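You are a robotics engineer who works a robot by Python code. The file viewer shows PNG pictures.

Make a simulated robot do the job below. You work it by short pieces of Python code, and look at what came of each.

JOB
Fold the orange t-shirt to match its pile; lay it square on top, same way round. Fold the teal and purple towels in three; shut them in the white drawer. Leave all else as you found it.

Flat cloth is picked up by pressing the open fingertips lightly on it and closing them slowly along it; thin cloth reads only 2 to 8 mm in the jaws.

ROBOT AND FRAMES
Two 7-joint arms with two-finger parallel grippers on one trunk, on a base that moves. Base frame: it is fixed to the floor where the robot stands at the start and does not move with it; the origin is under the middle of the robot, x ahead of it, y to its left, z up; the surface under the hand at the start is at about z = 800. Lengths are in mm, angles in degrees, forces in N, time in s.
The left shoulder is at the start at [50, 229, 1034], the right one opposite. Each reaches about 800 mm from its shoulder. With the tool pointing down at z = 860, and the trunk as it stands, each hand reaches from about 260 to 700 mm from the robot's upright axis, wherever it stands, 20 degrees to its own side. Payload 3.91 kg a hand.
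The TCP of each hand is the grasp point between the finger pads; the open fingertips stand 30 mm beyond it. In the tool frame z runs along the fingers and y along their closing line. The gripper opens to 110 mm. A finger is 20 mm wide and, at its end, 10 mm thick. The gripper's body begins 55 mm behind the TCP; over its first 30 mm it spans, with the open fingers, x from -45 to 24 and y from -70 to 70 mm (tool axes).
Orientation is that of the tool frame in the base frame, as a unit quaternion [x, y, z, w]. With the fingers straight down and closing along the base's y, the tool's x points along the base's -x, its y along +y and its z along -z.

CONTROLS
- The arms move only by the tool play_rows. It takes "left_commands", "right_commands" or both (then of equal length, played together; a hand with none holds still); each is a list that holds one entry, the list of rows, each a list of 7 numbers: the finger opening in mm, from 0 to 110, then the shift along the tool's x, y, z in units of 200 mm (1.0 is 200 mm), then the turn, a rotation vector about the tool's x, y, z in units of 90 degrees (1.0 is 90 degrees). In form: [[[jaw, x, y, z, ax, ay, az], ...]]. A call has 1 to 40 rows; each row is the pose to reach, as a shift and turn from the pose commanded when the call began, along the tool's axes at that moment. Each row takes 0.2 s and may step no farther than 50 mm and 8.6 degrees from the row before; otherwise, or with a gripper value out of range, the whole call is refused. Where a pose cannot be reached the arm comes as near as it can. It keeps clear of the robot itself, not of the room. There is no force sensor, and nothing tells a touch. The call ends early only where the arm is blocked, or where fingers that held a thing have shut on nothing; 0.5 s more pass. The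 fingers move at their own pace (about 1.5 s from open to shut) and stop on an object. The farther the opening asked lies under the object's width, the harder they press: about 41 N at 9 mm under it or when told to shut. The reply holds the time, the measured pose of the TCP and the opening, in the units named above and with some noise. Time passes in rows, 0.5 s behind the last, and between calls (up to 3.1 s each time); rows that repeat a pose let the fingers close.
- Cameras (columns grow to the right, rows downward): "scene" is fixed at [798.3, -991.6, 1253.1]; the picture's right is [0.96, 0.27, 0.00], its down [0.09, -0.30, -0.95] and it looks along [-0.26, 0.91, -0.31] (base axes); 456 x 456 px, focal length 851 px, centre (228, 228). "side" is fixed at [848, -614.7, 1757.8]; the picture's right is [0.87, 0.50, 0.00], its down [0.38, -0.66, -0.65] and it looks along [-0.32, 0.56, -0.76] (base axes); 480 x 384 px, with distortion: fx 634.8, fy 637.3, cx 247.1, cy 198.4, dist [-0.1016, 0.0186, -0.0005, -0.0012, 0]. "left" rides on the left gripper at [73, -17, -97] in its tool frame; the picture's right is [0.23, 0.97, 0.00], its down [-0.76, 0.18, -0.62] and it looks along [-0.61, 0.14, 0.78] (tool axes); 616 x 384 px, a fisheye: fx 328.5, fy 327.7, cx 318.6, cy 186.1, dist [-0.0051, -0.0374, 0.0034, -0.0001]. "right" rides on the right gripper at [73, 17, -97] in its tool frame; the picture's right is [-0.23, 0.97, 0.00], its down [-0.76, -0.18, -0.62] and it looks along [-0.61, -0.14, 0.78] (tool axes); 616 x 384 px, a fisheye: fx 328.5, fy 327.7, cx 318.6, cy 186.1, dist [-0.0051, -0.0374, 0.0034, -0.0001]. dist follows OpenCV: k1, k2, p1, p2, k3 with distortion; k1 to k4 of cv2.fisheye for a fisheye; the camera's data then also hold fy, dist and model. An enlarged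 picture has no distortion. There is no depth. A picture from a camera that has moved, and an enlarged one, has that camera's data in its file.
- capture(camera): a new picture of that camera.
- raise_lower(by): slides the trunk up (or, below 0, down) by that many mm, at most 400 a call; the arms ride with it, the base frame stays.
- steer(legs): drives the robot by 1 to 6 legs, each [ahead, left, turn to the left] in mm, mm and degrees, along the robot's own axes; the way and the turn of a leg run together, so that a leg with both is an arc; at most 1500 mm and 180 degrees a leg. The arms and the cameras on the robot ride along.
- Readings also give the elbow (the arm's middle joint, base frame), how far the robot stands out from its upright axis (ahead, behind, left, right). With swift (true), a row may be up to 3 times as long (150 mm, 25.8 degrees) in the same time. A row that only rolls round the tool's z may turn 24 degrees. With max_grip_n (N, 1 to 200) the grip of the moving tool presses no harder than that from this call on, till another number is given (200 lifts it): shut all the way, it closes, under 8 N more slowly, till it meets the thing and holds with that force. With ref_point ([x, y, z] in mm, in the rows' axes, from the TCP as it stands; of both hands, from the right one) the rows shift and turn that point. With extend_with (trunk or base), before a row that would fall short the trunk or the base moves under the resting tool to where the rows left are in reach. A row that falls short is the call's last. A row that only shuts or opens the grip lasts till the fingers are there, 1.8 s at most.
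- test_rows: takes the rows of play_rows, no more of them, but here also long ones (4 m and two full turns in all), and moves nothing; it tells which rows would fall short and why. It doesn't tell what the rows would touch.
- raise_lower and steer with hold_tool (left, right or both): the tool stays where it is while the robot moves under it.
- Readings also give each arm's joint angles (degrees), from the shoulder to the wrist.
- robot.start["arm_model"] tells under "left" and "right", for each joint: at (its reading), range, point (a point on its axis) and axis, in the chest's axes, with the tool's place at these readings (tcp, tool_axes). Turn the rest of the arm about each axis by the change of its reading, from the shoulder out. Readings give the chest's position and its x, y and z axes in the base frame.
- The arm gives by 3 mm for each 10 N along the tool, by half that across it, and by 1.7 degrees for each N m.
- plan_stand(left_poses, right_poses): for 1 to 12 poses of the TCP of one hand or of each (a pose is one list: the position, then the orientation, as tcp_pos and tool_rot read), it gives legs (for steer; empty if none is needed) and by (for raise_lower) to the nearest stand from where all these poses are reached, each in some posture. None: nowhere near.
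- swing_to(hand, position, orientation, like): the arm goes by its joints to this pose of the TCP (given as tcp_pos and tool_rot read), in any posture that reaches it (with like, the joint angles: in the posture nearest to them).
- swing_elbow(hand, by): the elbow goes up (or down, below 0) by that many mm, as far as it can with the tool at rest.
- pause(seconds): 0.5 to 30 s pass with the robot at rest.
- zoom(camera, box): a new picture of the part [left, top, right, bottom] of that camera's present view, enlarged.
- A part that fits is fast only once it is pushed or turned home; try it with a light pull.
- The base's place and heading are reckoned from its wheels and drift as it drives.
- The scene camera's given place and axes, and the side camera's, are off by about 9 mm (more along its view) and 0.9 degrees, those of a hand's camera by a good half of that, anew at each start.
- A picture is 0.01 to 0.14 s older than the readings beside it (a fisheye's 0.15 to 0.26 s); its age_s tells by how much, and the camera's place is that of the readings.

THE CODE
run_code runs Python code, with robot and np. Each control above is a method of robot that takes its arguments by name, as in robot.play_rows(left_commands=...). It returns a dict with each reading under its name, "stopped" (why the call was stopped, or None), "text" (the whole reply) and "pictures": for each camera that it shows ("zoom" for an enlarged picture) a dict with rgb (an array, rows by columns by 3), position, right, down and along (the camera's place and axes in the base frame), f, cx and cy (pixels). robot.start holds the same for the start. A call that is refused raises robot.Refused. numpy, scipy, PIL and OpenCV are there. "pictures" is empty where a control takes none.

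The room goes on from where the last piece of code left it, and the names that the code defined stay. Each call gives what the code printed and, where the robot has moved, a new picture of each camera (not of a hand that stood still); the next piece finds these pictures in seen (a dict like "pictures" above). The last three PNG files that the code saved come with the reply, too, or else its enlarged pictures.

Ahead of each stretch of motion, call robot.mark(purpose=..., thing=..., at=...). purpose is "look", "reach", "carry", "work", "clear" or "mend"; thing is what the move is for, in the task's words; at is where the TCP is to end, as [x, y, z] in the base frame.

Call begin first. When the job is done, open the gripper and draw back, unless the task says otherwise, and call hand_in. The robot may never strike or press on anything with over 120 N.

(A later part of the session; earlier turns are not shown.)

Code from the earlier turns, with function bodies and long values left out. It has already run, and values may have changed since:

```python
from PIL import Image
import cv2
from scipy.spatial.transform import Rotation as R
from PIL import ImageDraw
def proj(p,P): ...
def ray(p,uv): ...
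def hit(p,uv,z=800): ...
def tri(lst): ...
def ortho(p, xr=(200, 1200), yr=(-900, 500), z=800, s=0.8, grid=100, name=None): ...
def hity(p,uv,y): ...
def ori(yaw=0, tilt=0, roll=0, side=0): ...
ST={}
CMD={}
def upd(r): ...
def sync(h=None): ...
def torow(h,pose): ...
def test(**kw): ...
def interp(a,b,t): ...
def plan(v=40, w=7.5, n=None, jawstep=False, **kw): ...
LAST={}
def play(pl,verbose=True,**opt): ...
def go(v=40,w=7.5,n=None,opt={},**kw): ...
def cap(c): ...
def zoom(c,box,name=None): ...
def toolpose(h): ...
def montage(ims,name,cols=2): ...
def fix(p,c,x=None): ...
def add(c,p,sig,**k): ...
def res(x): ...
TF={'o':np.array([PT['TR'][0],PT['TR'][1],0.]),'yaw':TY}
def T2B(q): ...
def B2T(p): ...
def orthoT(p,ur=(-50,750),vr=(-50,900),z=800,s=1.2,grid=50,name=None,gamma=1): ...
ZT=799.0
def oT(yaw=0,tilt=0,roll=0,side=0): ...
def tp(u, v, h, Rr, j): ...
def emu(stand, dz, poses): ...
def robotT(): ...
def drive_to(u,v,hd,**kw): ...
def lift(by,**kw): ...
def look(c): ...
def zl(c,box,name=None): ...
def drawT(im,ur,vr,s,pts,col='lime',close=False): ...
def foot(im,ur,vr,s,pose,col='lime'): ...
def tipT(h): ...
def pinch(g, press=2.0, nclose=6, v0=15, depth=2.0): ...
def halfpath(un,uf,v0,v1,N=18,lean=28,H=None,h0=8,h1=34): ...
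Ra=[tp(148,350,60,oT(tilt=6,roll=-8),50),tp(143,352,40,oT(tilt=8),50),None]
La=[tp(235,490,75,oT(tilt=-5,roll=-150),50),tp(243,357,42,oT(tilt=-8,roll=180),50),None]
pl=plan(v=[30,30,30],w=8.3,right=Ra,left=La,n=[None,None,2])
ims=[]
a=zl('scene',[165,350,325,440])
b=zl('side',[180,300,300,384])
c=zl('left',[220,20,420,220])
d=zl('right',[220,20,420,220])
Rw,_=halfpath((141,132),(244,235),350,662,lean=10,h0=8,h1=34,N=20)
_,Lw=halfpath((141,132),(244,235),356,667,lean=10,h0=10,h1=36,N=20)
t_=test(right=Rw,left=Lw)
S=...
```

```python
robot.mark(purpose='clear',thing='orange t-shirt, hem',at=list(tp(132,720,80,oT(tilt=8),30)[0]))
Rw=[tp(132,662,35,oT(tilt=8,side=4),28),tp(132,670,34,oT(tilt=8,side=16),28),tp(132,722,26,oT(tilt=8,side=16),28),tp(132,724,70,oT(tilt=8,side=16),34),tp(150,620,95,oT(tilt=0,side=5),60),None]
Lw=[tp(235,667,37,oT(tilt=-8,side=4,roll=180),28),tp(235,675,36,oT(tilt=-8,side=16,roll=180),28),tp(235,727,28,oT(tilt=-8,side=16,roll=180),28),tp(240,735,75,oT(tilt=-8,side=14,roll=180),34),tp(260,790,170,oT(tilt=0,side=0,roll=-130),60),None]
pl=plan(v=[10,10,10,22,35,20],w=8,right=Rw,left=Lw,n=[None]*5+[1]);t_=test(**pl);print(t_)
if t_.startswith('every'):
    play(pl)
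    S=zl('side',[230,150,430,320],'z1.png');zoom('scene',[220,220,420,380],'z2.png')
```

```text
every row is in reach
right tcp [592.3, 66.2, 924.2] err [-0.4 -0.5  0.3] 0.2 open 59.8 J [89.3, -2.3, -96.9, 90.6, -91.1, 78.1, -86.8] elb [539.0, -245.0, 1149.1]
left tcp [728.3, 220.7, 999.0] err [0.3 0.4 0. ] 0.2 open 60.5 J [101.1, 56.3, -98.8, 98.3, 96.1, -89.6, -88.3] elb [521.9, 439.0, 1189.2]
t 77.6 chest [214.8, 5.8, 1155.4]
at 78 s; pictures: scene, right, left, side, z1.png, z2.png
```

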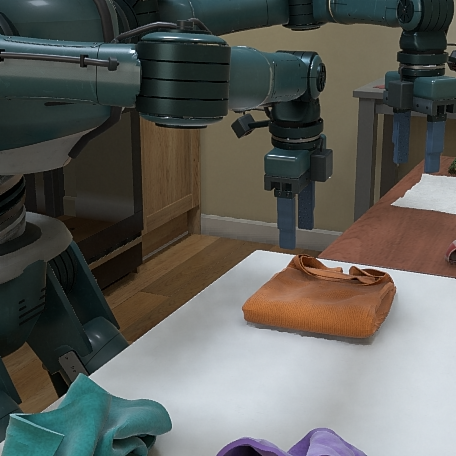

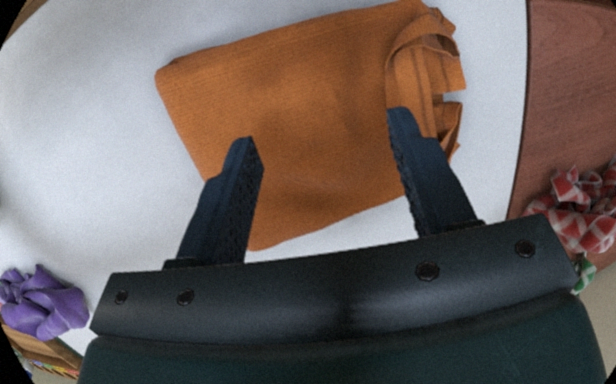

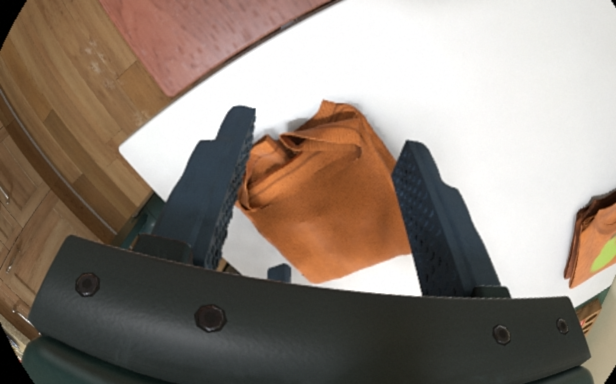

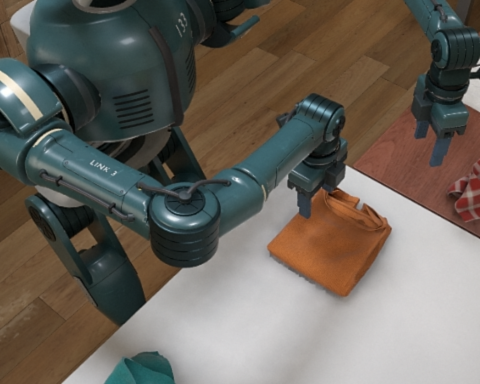

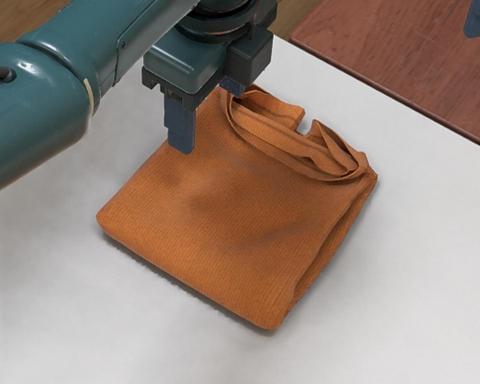

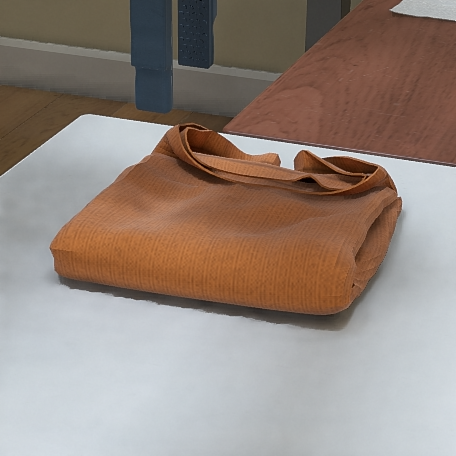

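```python
A=zl('right',[130,0,500,260]);B=zl('left',[220,80,440,300]);C=zl('side',[300,175,400,255]);D=zl('scene',[270,235,410,320])
montage([Image.fromarray(q['rgb']) for q in(A,B,C,D)],'z1.png')
montage([orthoT(q,(60,310),(500,780),z=824,s=2.2,grid=20) for q in(A,B,zl('side',[250,150,420,310]))],'o.png')
```

```text
at 78 s; pictures: z1.png, o.png
```

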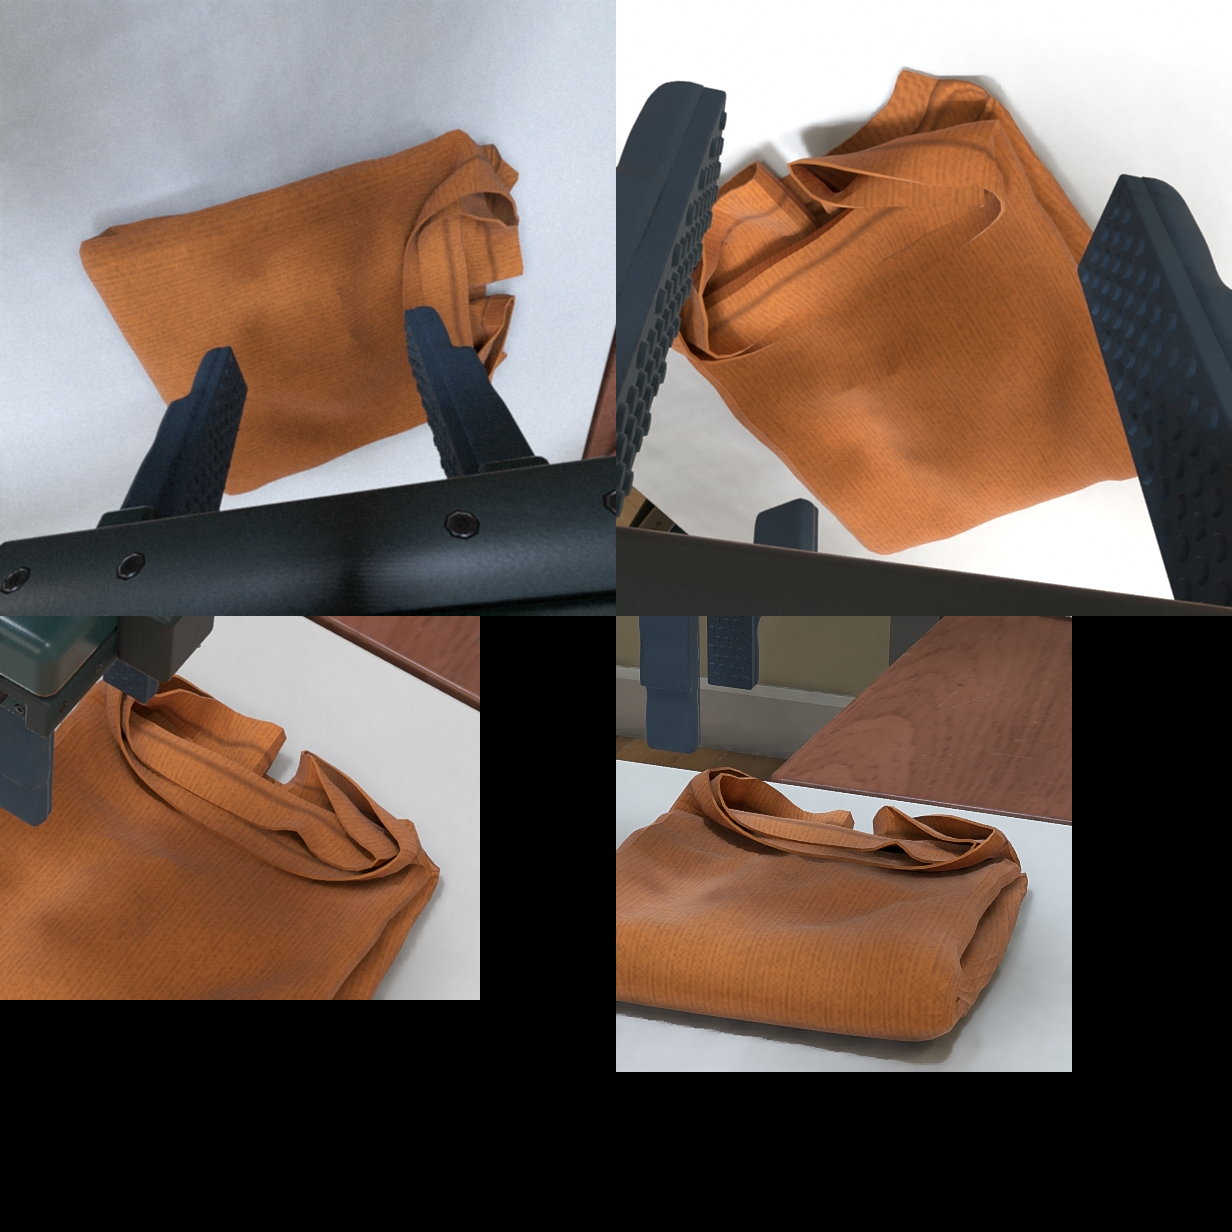

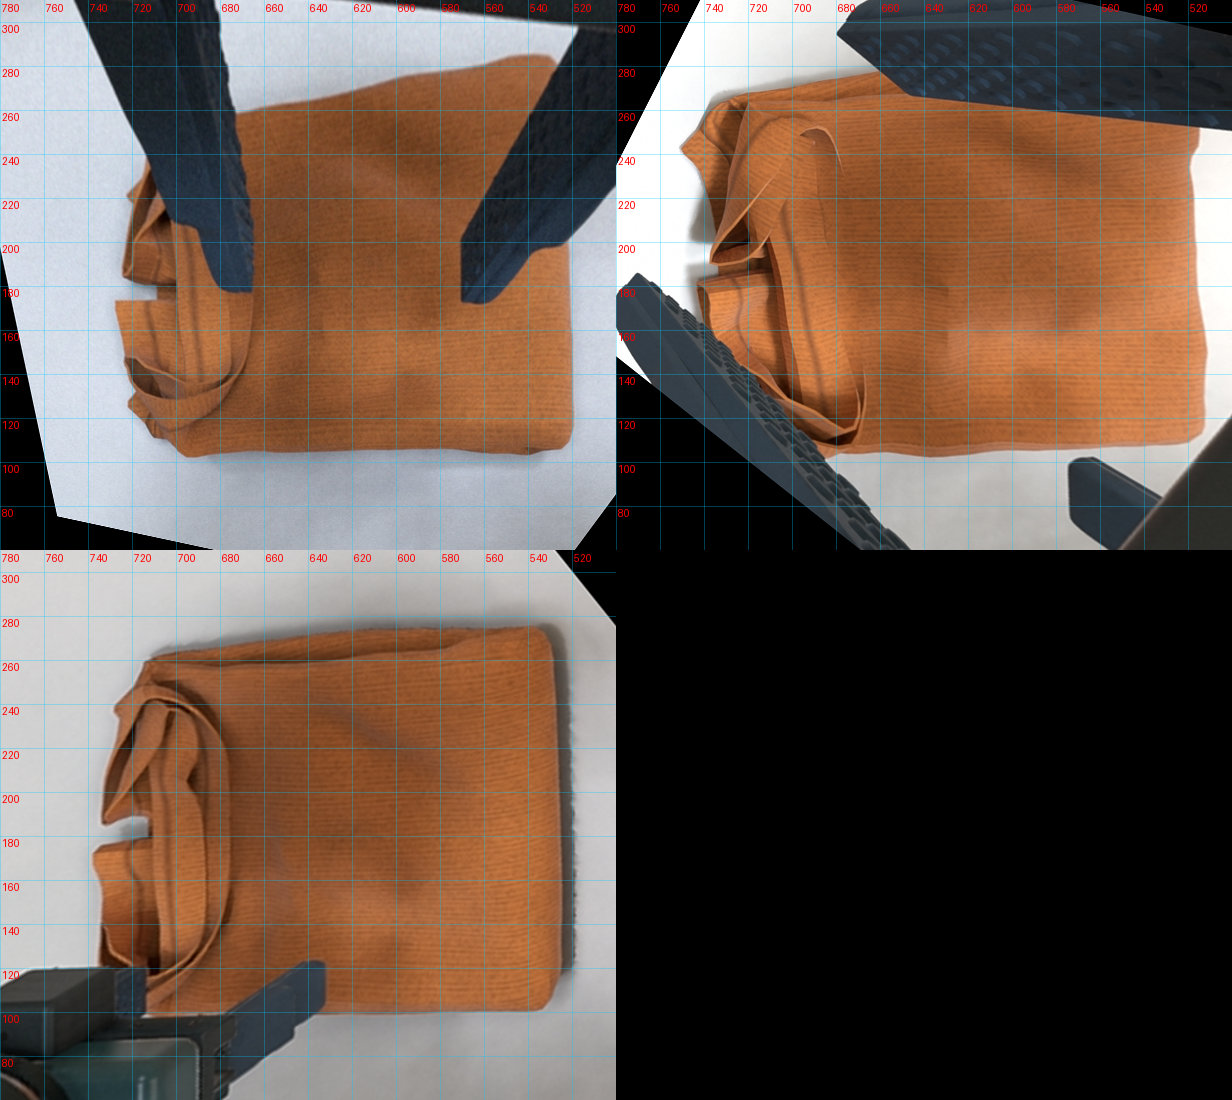

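```python
def oS(side,tilt,roll=0): # lean about the hand's own cross axis first, then tilt
    return oT(tilt=tilt,side=side,roll=roll)
place=[tp(582,470,250,oT(tilt=15,roll=-180),0),tp(582,400,215,oT(tilt=15,side=10,roll=-180),0),tp(582,240,50,oT(tilt=15,side=30,roll=-180),0),tp(582,200,70,oT(tilt=15,side=30,roll=-180),40)]
pre=[tp(189,550,10,oT(tilt=-15,side=35),0),tp(189,600,250,oT(tilt=-15),0),tp(300,520,260,oT(tilt=-8,roll=-60),0)]
print(test(right=pre))
for st in[(-215,460,40),(-215,480,45),(-215,500,50)]:
    print(st,test(right=pre+emu(st,0,[tp(300,700,260,oT(tilt=0,roll=-90),0)]+place))[:300])
robot.mark(purpose='work',thing='orange t-shirt: smooth the hem',at=list(tp(182,738,19,oT(side=12),0)[0]))
Rw=[tp(182,645,48,oT(side=12),0),tp(182,652,25,oT(side=12),0),tp(182,700,23,oT(side=12),0),tp(182,742,19,oT(side=12),0),tp(182,735,65,oT(side=12),20)]
print(test(right=Rw))
```

```text
every row is in reach
(-215, 460, 40) right hand would fall short: row 5, 6, 7, 8 (row 5: joint 7 at its end (1 is at the shoulder); short by 169.0 mm and 129.0 degrees; the last pose is in reach with the trunk moved by -50.0 mm; with extend_with the robot looks for a place from which the rows are in reach)
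(-215, 480, 45) right hand would fall short: row 5, 6, 7, 8 (row 5: joint 7 at its end (1 is at the shoulder); short by 167.0 mm and 125.0 degrees; the last pose is in reach with the trunk moved by -100.0 mm; with extend_with the robot looks for a place from which the rows are in reach)
(-215, 500, 50) right hand would fall short: row 5, 6, 7, 8 (row 5: joint 7 at its end (1 is at the shoulder); short by 165.0 mm and 124.0 degrees; no clear posture reaches the last pose from here; it does with the base 0.0 mm ahead and -100.0 to the left; it does with the tool turned by [-20.0, -17.0, -14.0] degre
every row is in reach
at 78 s; pictures: scene, side
```

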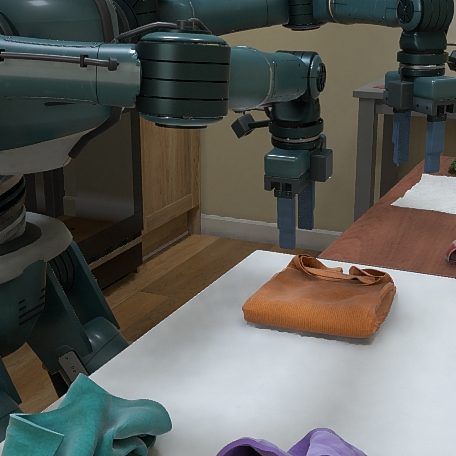

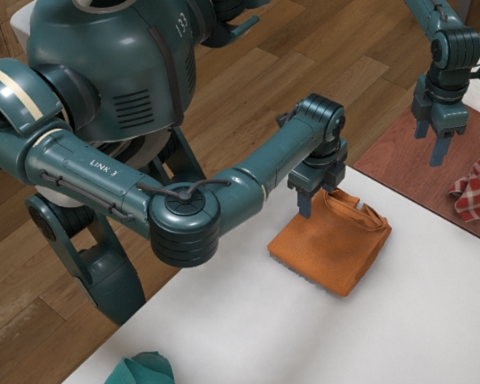

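```python
def torows(h,poses):
    out=[];prev=np.zeros(3)
    for q in poses:
        r_=torow(h,q);w=np.array(r_[4:]);n_=np.linalg.norm(w)
        if n_>1e-6:
            w=min([w*(n_+4*k)/n_ for k in(-1,0,1)],key=lambda c:np.linalg.norm(c-prev))
        prev=w;out.append([float(a) for a in r_[:4]]+[float(a) for a in w])
    return out
def test(**kw):
    return robot.test_rows(**{h+'_commands':[torows(h,kw[h])] for h in kw})['text']
def play(pl,verbose=True,**opt):
    hs=list(pl);N=len(pl[hs[0]]);i=0
    while i<N:
        m=N-i if N-i<=40 else (40 if N-i>60 else (N-i+1)//2)
        r=robot.play_rows(**{h+'_commands':[torows(h,pl[h][i:i+m])] for h in hs},**opt);upd(r);LAST['r']=r
        for h in hs: CMD[h]=pl[h][i+m-1]
        i+=m
        if r['stopped']:
            print('STOPPED',r['stopped']);print(r['text'])
            for h in hs: sync(h)
            return r
    if verbose:
        for h in hs:
            e=np.array(ST[h+'_tcp_pos'])-CMD[h][0];ea=np.degrees((CMD[h][1].inv()*R.from_quat(ST[h+'_tool_rot'])).magnitude())
            print(h,'tip',tipT(h),'err',e.round(1),round(ea,1),'open',ST[h+'_opening'],'J',ST[h+'_joint angles'])
        print('t',ST['time_s'])
    return r
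for st in[(-215,440,35),(-215,460,40),(-215,440,45),(-215,420,50)]:
    print(st,test(right=pre+emu(st,0,[tp(300,700,260,oT(tilt=0,roll=-90),0)]+place))[:300])
go(v=[25,12,12,12,20],right=Rw)
C=zl('side',[300,175,400,255]);D=zl('scene',[270,235,410,320]);montage([Image.fromarray(q['rgb']) for q in(C,D)],'z1.png')
```

```text
(-215, 440, 35) right hand would fall short: row 8 (row 8: joint 4 at its end (1 is at the shoulder); short by 21.0 mm and 0.0 degrees; the last pose is in reach with the trunk moved by -50.0 mm; with extend_with the robot looks for a place from which the rows are in reach)
(-215, 460, 40) right hand would fall short: row 8 (row 8: the arm is stretched; short by 12.0 mm and 0.0 degrees; the last pose is in reach with the trunk moved by -50.0 mm; with extend_with the robot looks for a place from which the rows are in reach)
(-215, 440, 45) every row is in reach
(-215, 420, 50) every row is in reach
right tip [182.9 735.2  65.4] err [0.9 0.1 0.5] 0.2 open 20.6 J [82.3, -21.0, -96.1, 59.3, -92.6, 71.7, -99.5]
t 81.7
at 82 s; pictures: scene, right, side, z1.png
```

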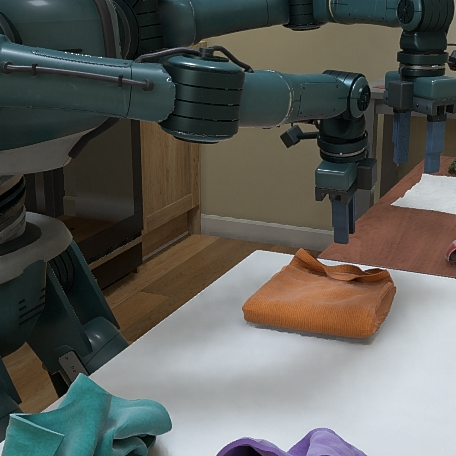

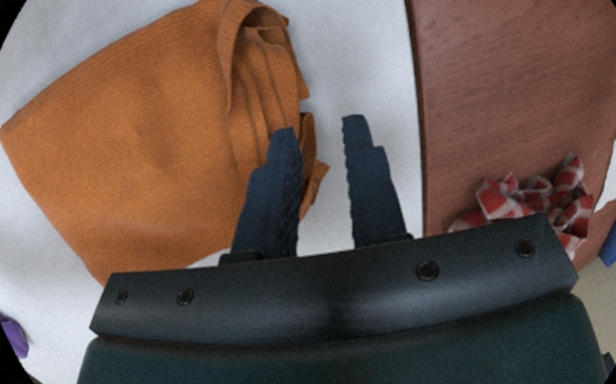

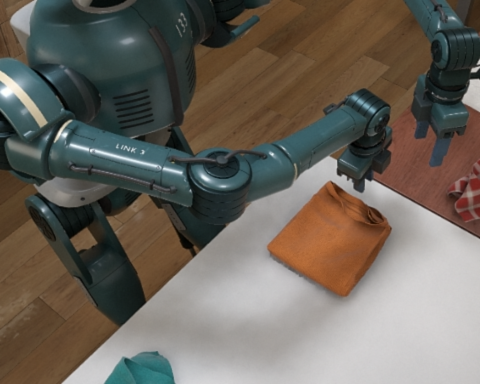

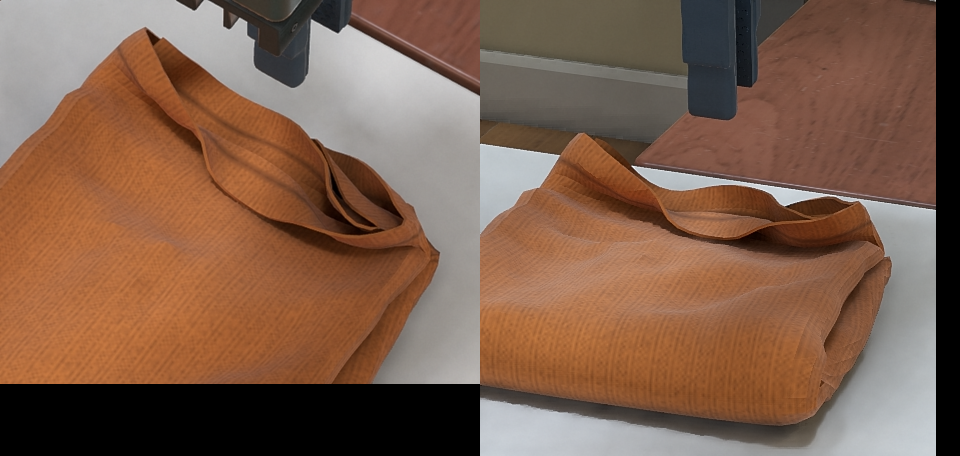

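```python
robot.mark(purpose='reach',thing='folded orange t-shirt, by its fold',at=list(tp(189,537,12,oT(tilt=-15,side=20),50)[0]))
go(v=[35,20,20],right=[tp(189,560,66,oT(tilt=-13,side=19),52),tp(189,535,48,oT(tilt=-15,side=20),52),None],n=[None,None,2])
p=zl('right',[200,0,500,260],'z1.png');ur,vr=(80,300),(480,640)
im=orthoT(p,ur,vr,z=813,s=3.4,grid=20);foot(im,ur,vr,3.4,CMD['right']);im.save('o.png')
```

```text
right tip [189.3 535.1  48.2] err [0.4 0.1 0.2] 0.3 open 52.5 J [75.6, 19.3, -90.7, 89.2, -82.1, 70.9, -111.8]
t 83.8
at 84 s; pictures: scene, right, side, z1.png, o.png
```

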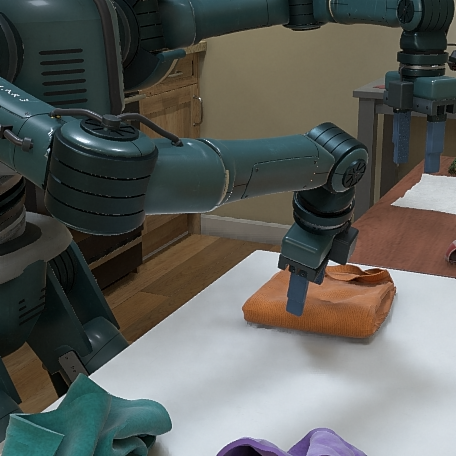

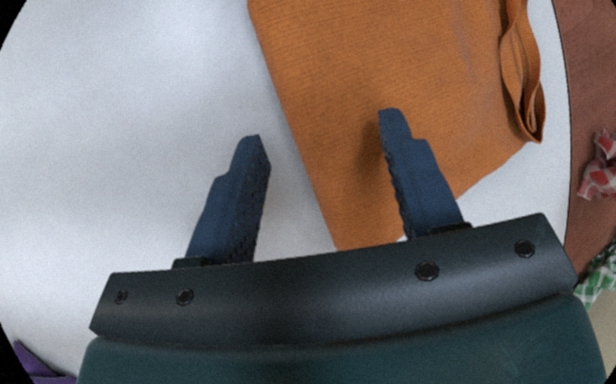

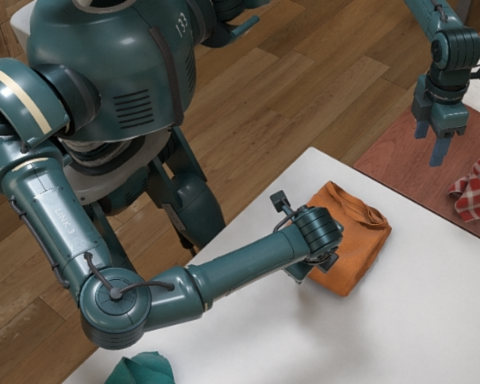

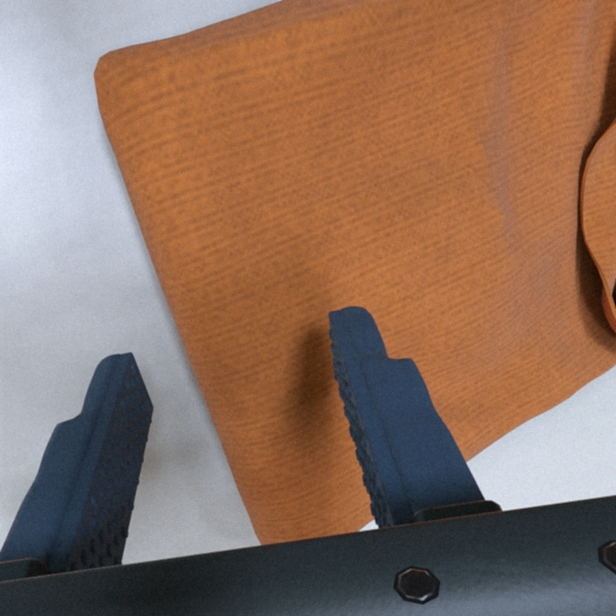

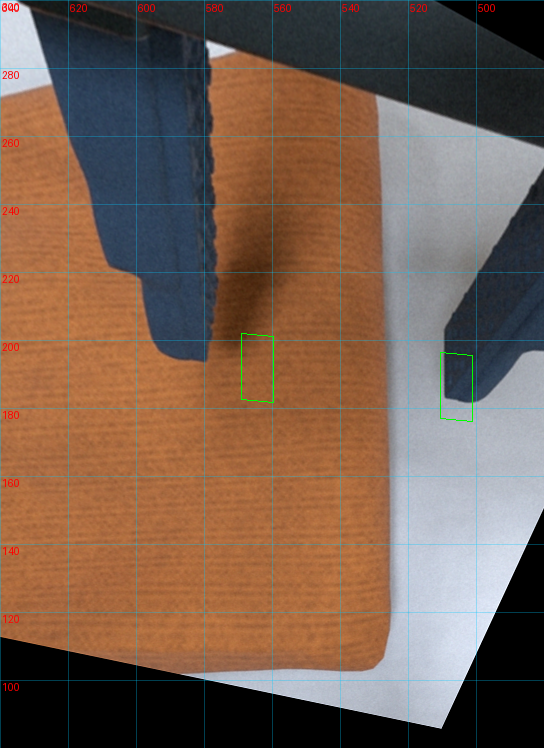

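```python
def scoop(u,vA,hA,th,w,tilt=-15):
    Rr=oT(tilt=tilt,side=th);y=R.from_euler('z',-TF['yaw'],degrees=True).apply(Rr.apply([0,1,0]))
    return tp(u,vA+y[1]*w/2,hA+y[2]*w/2,Rr,w)
go(v=[15,4],right=[scoop(189,520,9,20,46),scoop(189,521,3,20,46)])
zoom('scene',[260,270,360,350],'z1.png')
```

```text
right tip [189.7 542.3  11. ] err [ 0.7 -0.3  0.4] 0.3 open 47.6 J [72.2, 17.1, -92.5, 85.2, -84.5, 68.1, -113.9]
t 85.1
at 85 s; pictures: scene, right, side, z1.png
```

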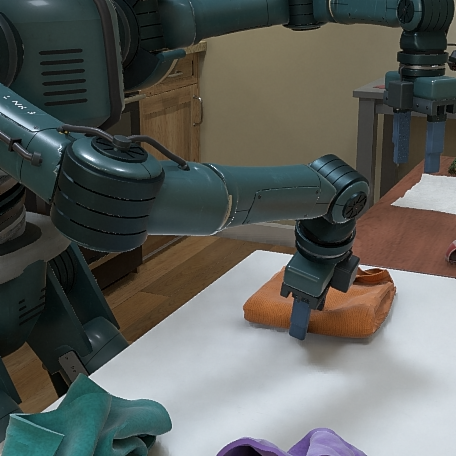

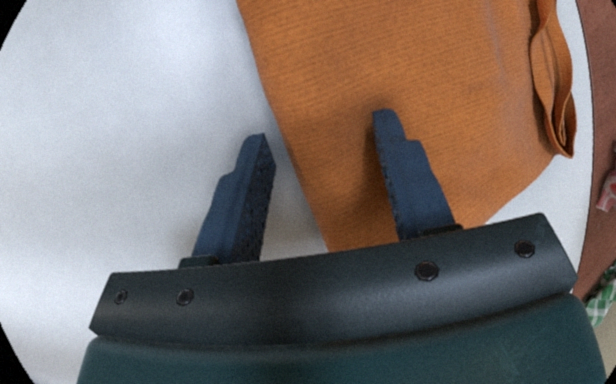

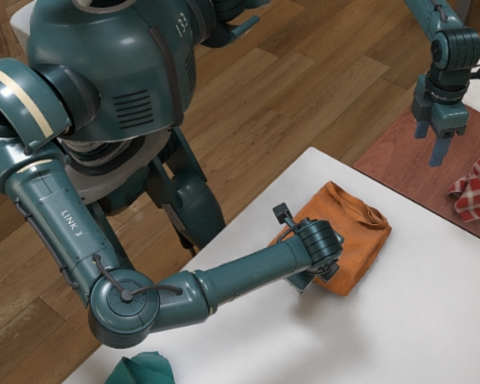

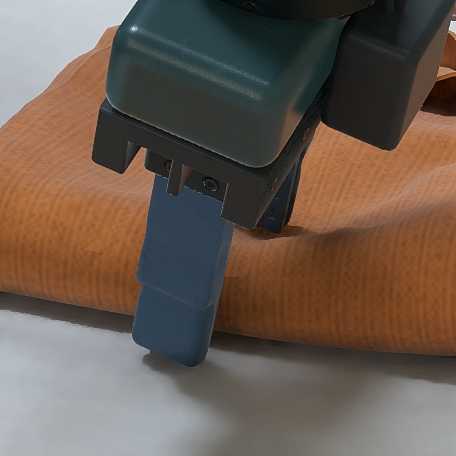

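```python
W=[scoop(189,521+29*k/8,2.2+1.6*k/8,20+15*k/8,46-32*k/8) for k in range(1,9)]
q=scoop(189,554,8,35,6);W+=[(q[0],q[1],0),None]
go(right=W,n=[1]*8+[1,2])
a=zl('scene',[250,260,400,360]);b=zl('right',[200,0,500,260]);montage([Image.fromarray(q['rgb']) for q in(a,b)],'z1.png')
```

```text
right tip [189.7 555.8  10.1] err [ 0.6 -0.7  0.5] 0.1 open 6.6 J [65.0, 23.1, -87.6, 88.6, -82.7, 57.1, -119.9]
t 87.8
at 88 s; pictures: scene, right, side, z1.png
```

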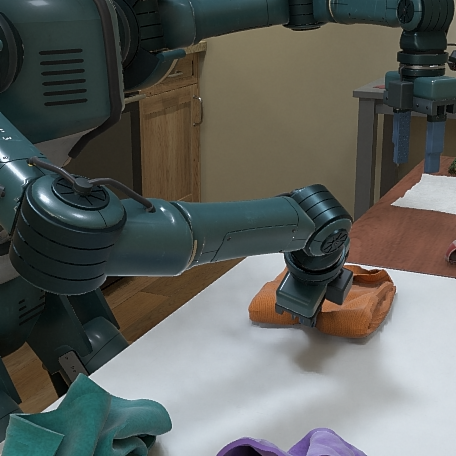

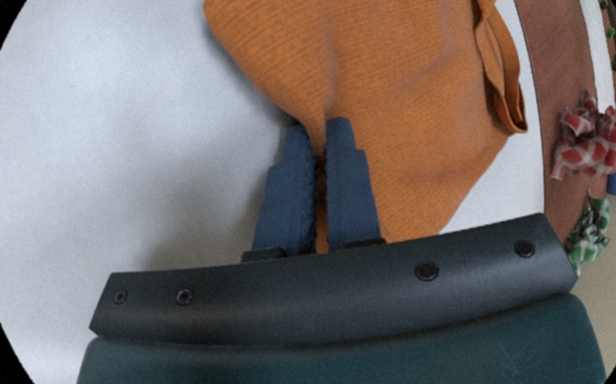

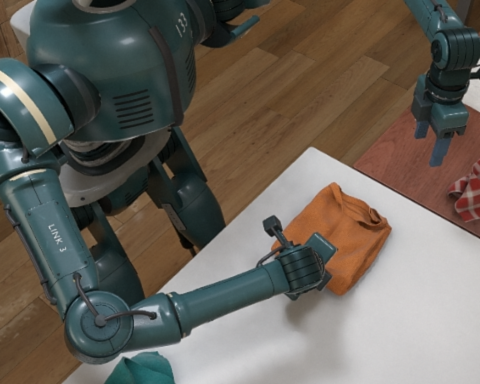

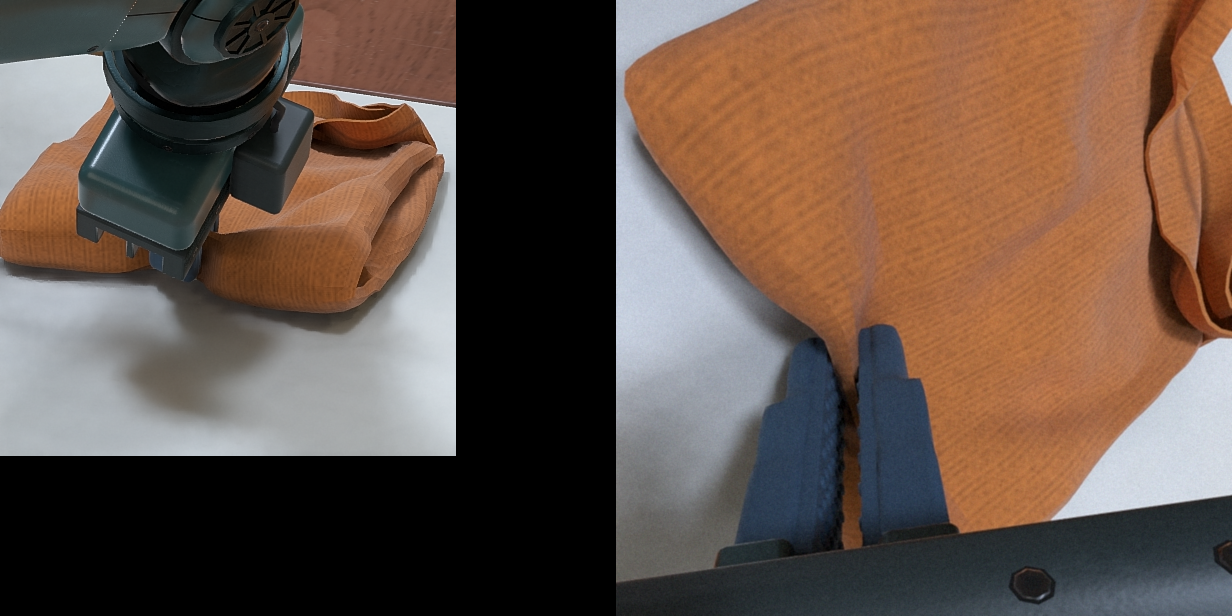

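```python
robot.mark(purpose='carry',thing='folded orange t-shirt to its pile',at=list(tp(582,240,50,oT(tilt=15,side=30,roll=-180),0)[0]))
W=[tp(189,562,50,oT(tilt=-15,side=33),0),tp(189,590,120,oT(tilt=-15,side=22),0),tp(189,630,185,oT(tilt=-15,side=10),0),tp(189,660,235,oT(tilt=-15,side=2),0),tp(189,665,255,oT(tilt=-15),0),None]
pl=plan(v=[16,22,22,20,10,10],right=W);t_=test(**pl);print(t_)
if t_.startswith('every'):
    play(pl)
    a=zl('scene',[230,80,430,330],'z1.png');b=zl('left',[200,30,500,300],'z2.png')
```

```text
every row is in reach
right tip [188.6 664.7 255. ] err [-0.3 -0.3  0. ] 0.2 open 5.9 J [101.8, -21.3, -83.4, 44.4, -69.5, 104.8, -110.2]
t 93.0
at 94 s; pictures: scene, right, side, z1.png, z2.png
```

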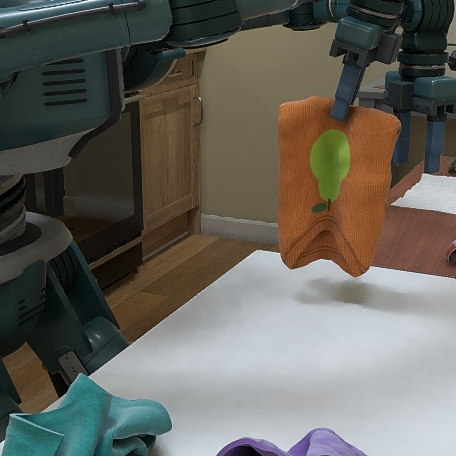

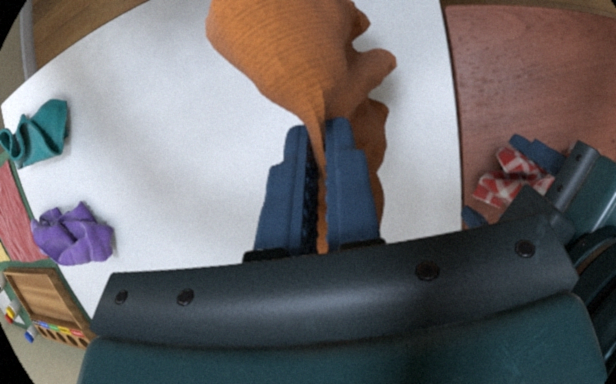

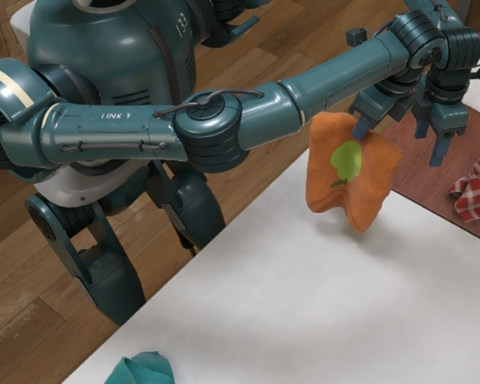

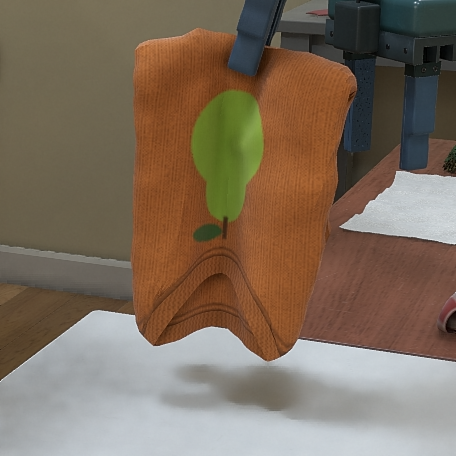

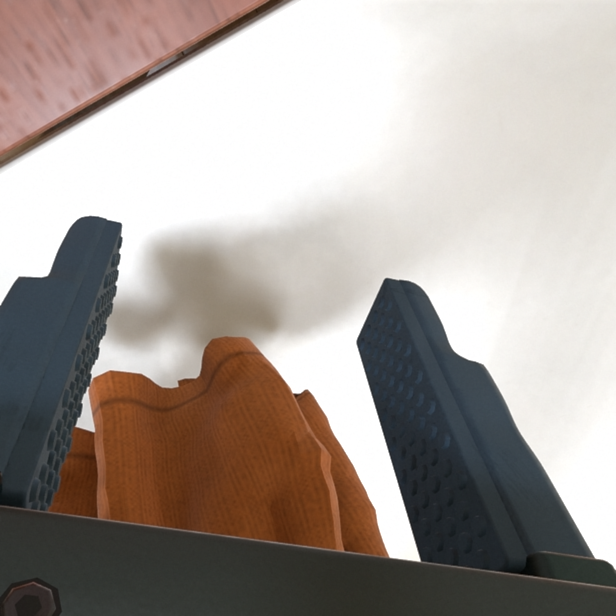

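```python
sd=zl('side',[290,95,420,245]);im=Image.fromarray(sd['rgb']);im.resize((im.width*2,im.height*2),Image.LANCZOS).save('z1.png')
def vplane(p,vv,ur,hr,s=2.5,grid=20):
    us=np.arange(ur[0],ur[1],1/s);hs=np.arange(hr[1],hr[0],-1/s);Ug,Hg=np.meshgrid(us,hs)
    P=T2B(np.stack([Ug,np.full_like(Ug,vv),Hg+ZT],-1).reshape(-1,3)).reshape(*Ug.shape,3);uv=proj(p,P).astype(np.float32)
    im=Image.fromarray(cv2.remap(np.ascontiguousarray(p['rgb']),uv[...,0],uv[...,1],cv2.INTER_CUBIC));d=ImageDraw.Draw(im,'RGBA')
    for x_ in range(int(np.ceil(ur[0]/grid))*grid,ur[1],grid): d.line([((x_-ur[0])*s,0),((x_-ur[0])*s,im.height)],fill=(0,200,255,80));d.text(((x_-ur[0])*s+2,2),str(x_),fill=(255,0,0,255))
    for x_ in range(int(np.ceil(hr[0]/grid))*grid,hr[1],grid): d.line([(0,(hr[1]-x_)*s),(im.width,(hr[1]-x_)*s)],fill=(0,200,255,80));d.text((2,(hr[1]-x_)*s+1),str(x_),fill=(255,0,0,255))
    return im
montage([vplane(a,655,(70,310),(20,310)),vplane(sd,655,(70,310),(20,310))],'o.png')
```

```text
at 95 s; pictures: z1.png, o.png
```

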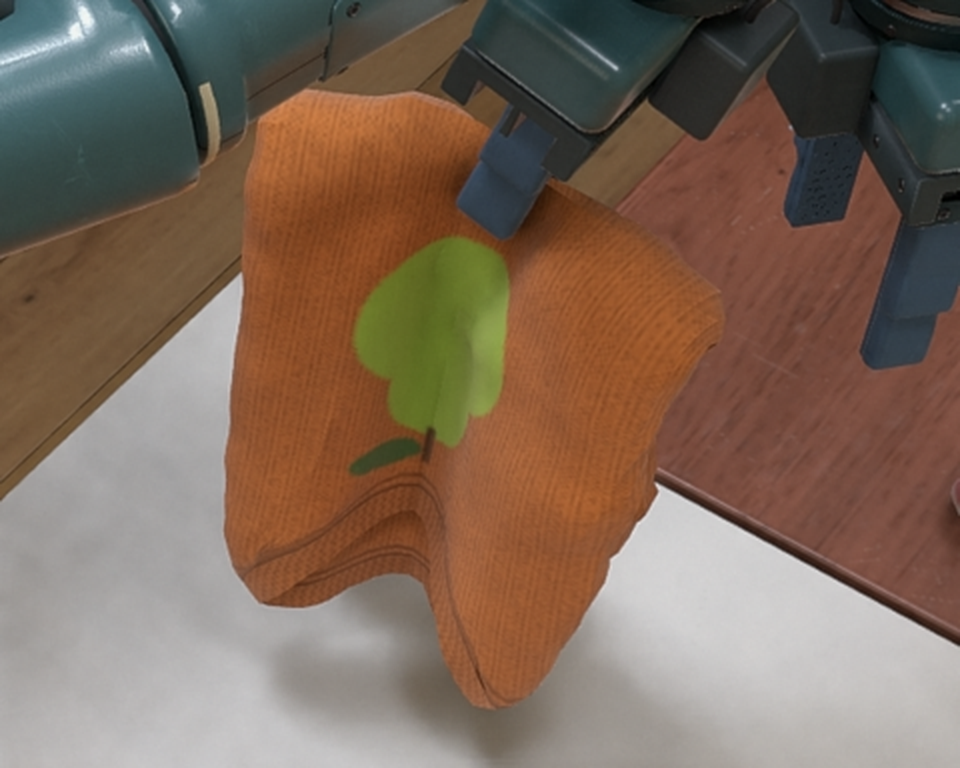

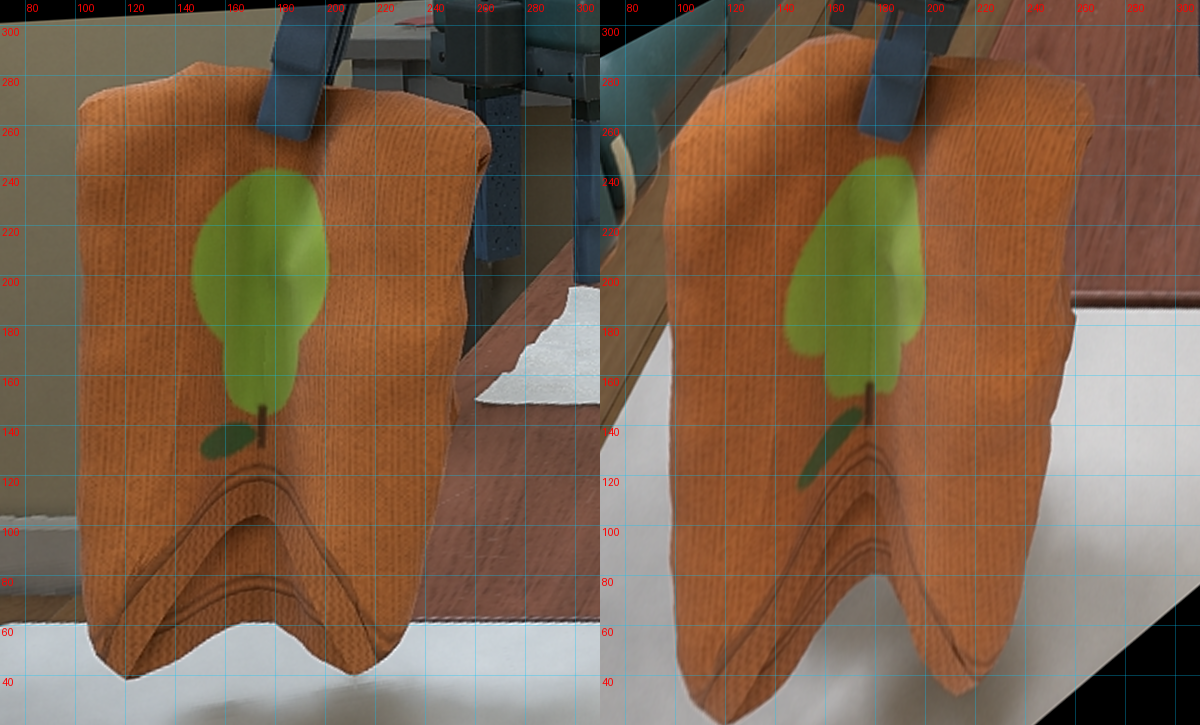

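```python
drive_to(-215,440,45,hold_tool='right')
print(tipT('right'),tipT('left'),ST['right_joint angles'])
W=[tp(189+(585-189)*s_,665-135*s_**2,256+6*s_,oT(yaw=-180*s_,tilt=-15+2*s_),0) for s_ in np.linspace(0,1,9)[1:]]+[None]
pl=plan(v=30,w=7.6,right=W,n=[None]*8+[2]);t_=test(**pl);print(len(pl['right']),t_)
if t_.startswith('every'):
    play(pl)
```

```text
drive stopped in leg 1: the robot was blocked; the commanded pose is now the measured one [-218.7  452.8   34. ] t 103.8
[187.1 666.9 255.4] [  9.5 960.8 170.2] [99.8, 22.0, -83.9, 80.6, -67.3, 99.6, -84.2]
27 right hand would fall short: row 23, 24, 25, 26, 27 (row 23: the arm is stretched; short by 15.0 mm and 6.0 degrees; no clear posture reaches the last pose from here; it does with the base 100.0 mm ahead and 0.0 to the left; it does with the tool turned by [17.0, -24.0, 5.0] degrees about the base axes; with extend_with the robot looks for a place from which the rows are in reach)
at 104 s; pictures: scene, left, side
```

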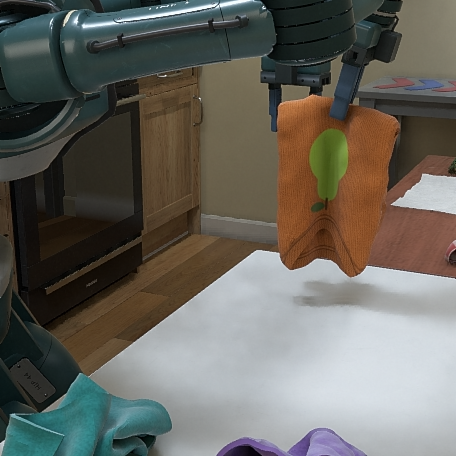

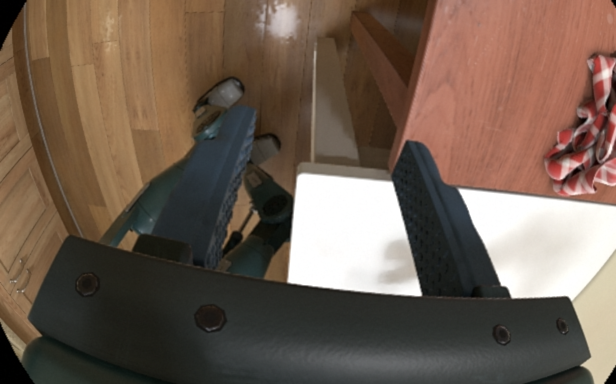

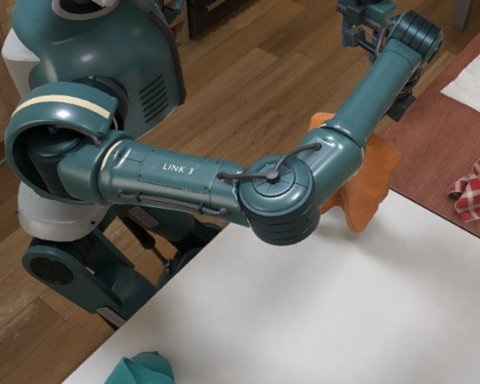

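```python
print(LAST['r']['text'])
a=zl('left',[170,60,400,290],'z1.png');b=zl('side',[10,200,220,384],'z2.png');c=zl('scene',[0,250,160,440],'z3.png')
for f,g in(('z1.png',0.55),('z2.png',0.7),('z3.png',0.6)):
    im=Image.open(f);Image.fromarray((255*(np.array(im)/255.)**g).astype(np.uint8)).resize((int(im.width*1.6),int(im.height*1.6)),Image.LANCZOS).save(f)
```

```text
time_s: 103.8
left_tcp_pos: [506.9, 427.6, 999.2]
left_tool_rot: [0.793, 0.609, 0.0, -0.001]
left_opening: 60.5
left_joint angles: [101.2, 56.2, -98.7, 98.2, 96.1, -89.9, -88.4]
left_elbow: [215.0, 493.9, 1188.1]
right_tcp_pos: [644.6, 108.6, 1083.4]
right_tool_rot: [0.072, 0.989, 0.012, -0.129]
right_opening: 5.9
right_joint angles: [99.8, 22.0, -83.9, 80.6, -67.3, 99.6, -84.2]
right_elbow: [646.9, -190.0, 1207.1]
trunk travel left (down, up): [-374.0, 129.0]
robot x, y, heading: [203.0, -39.0, 25.1]
stands out: [550.0, 300.0, 540.0, 390.0]
chest position: [200.0, -36.7, 1154.5]
chest axes: [[0.9073, 0.4205, 0.0006], [-0.4205, 0.9073, -0.0001], [-0.0005, -0.0002, 1.0]]
stopped in leg 1: the robot was blocked; the commanded pose is now the measured one
at 105 s; pictures: z1.png, z2.png, z3.png
```

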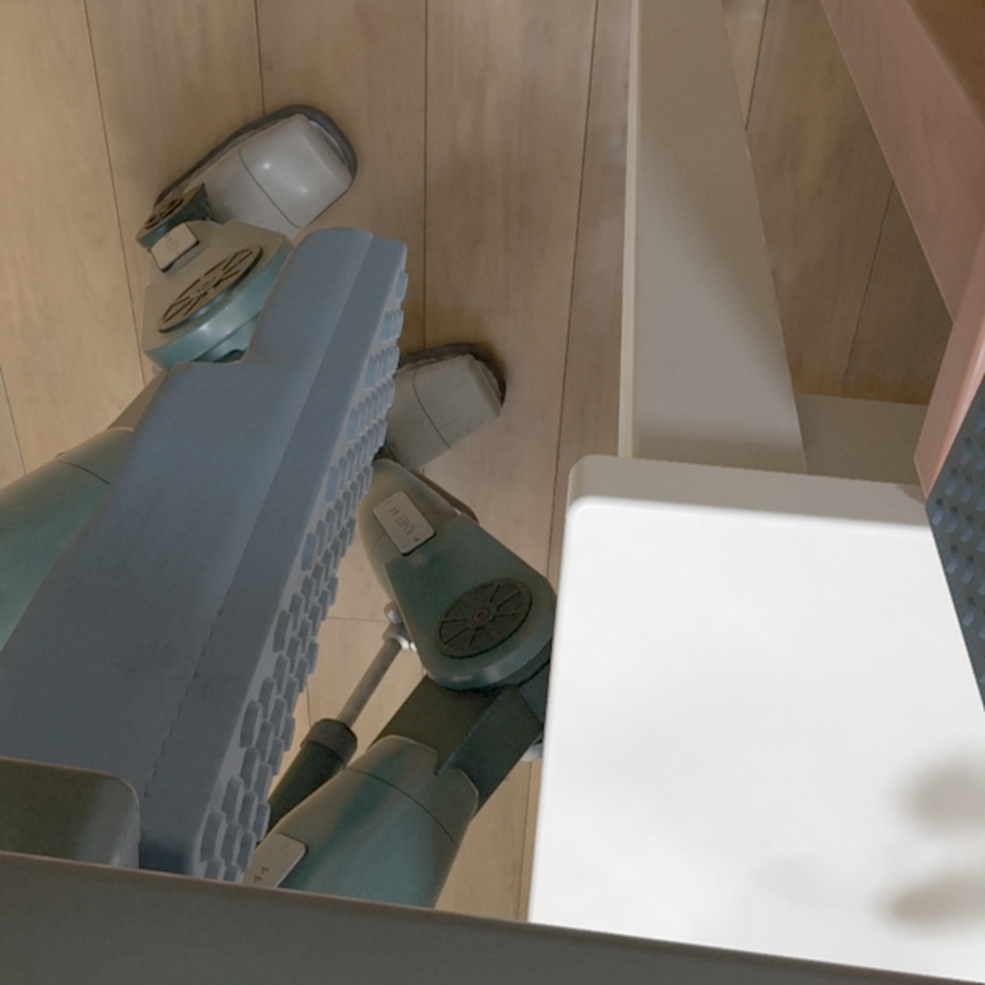

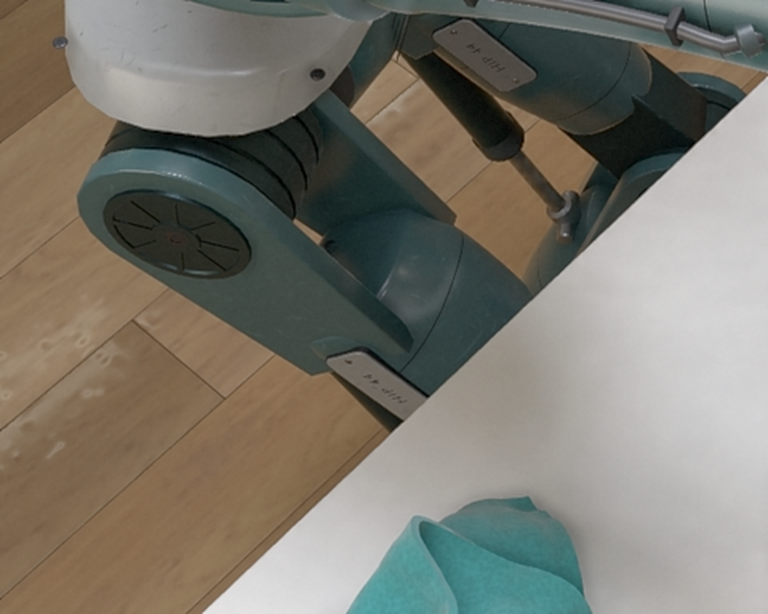

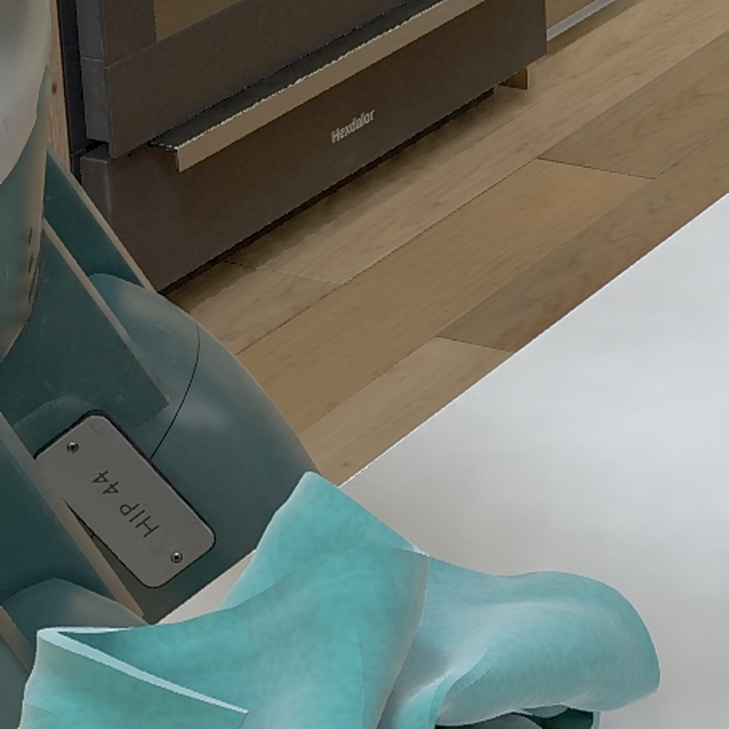

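```python
def hitv(p,uv,vv,ax=1):
    d=ray(p,uv);o=B2T(p['position']);d=R.from_euler('z',-TF['yaw'],degrees=True).apply(d);return (o+d*(vv-o[ax])/d[ax]).round()
k=1/1.6
print('cam',B2T(a['position']).round())
print('table corner',B2T(hit(a,(566*k,497*k),ZT)).round())
for vv in(810,800,790,780):print('apron low edge',hitv(a,(860*k,400*k),vv),'leg',hitv(a,(635*k,300*k),vv),hitv(a,(780*k,300*k),vv))
for vv in(520,490,460):print('knee hub',hitv(a,(483*k,614*k),vv),'front',hitv(a,(555*k,610*k),vv))
print('knob',hitv(a,(522*k,757*k),410))
for tl in(13,20,25):
  W=[tp(300,650,258,oT(yaw=-60,tilt=-15),0),tp(450,560,258,oT(yaw=-120,tilt=-15),0),tp(583,480,250,oT(tilt=tl,roll=-180),0),tp(583,400,215,oT(tilt=tl,side=10,roll=-180),0),tp(583,300,130,oT(tilt=tl,side=20,roll=-180),0),tp(583,240,50,oT(tilt=tl,side=25,roll=-180),0),tp(583,215,60,oT(tilt=tl,side=25,roll=-180),40)]
  print(tl,test(right=W)[:200])
```

```text
cam [-1.000e+00  1.029e+03  1.086e+03]
table corner [ -0. 818. 799.]
apron low edge [ 99. 810. 715.] leg [ 19. 810. 658.] [ 77. 810. 645.]
apron low edge [104. 800. 698.] leg [ 20. 800. 639.] [ 80. 800. 625.]
apron low edge [108. 790. 681.] leg [ 21. 790. 619.] [ 84. 790. 605.]
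apron low edge [113. 780. 664.] leg [ 22. 780. 599.] [ 87. 780. 584.]
knee hub [-42. 520. 522.] front [  1. 520. 512.]
knee hub [-45. 490. 489.] front [  1. 490. 479.]
knee hub [-47. 460. 456.] front [  1. 460. 445.]
knob [-11. 410. 536.]
13 right hand would fall short: row 3, 6, 7 (row 3: the arm is stretched; short by 18.0 mm and 7.0 degrees; no clear posture reaches the last pose from here; it does with the base 100.0 mm ahead and 0.0 
20 every row is in reach
25 every row is in reach
at 105 s; pictures: scene, side
```

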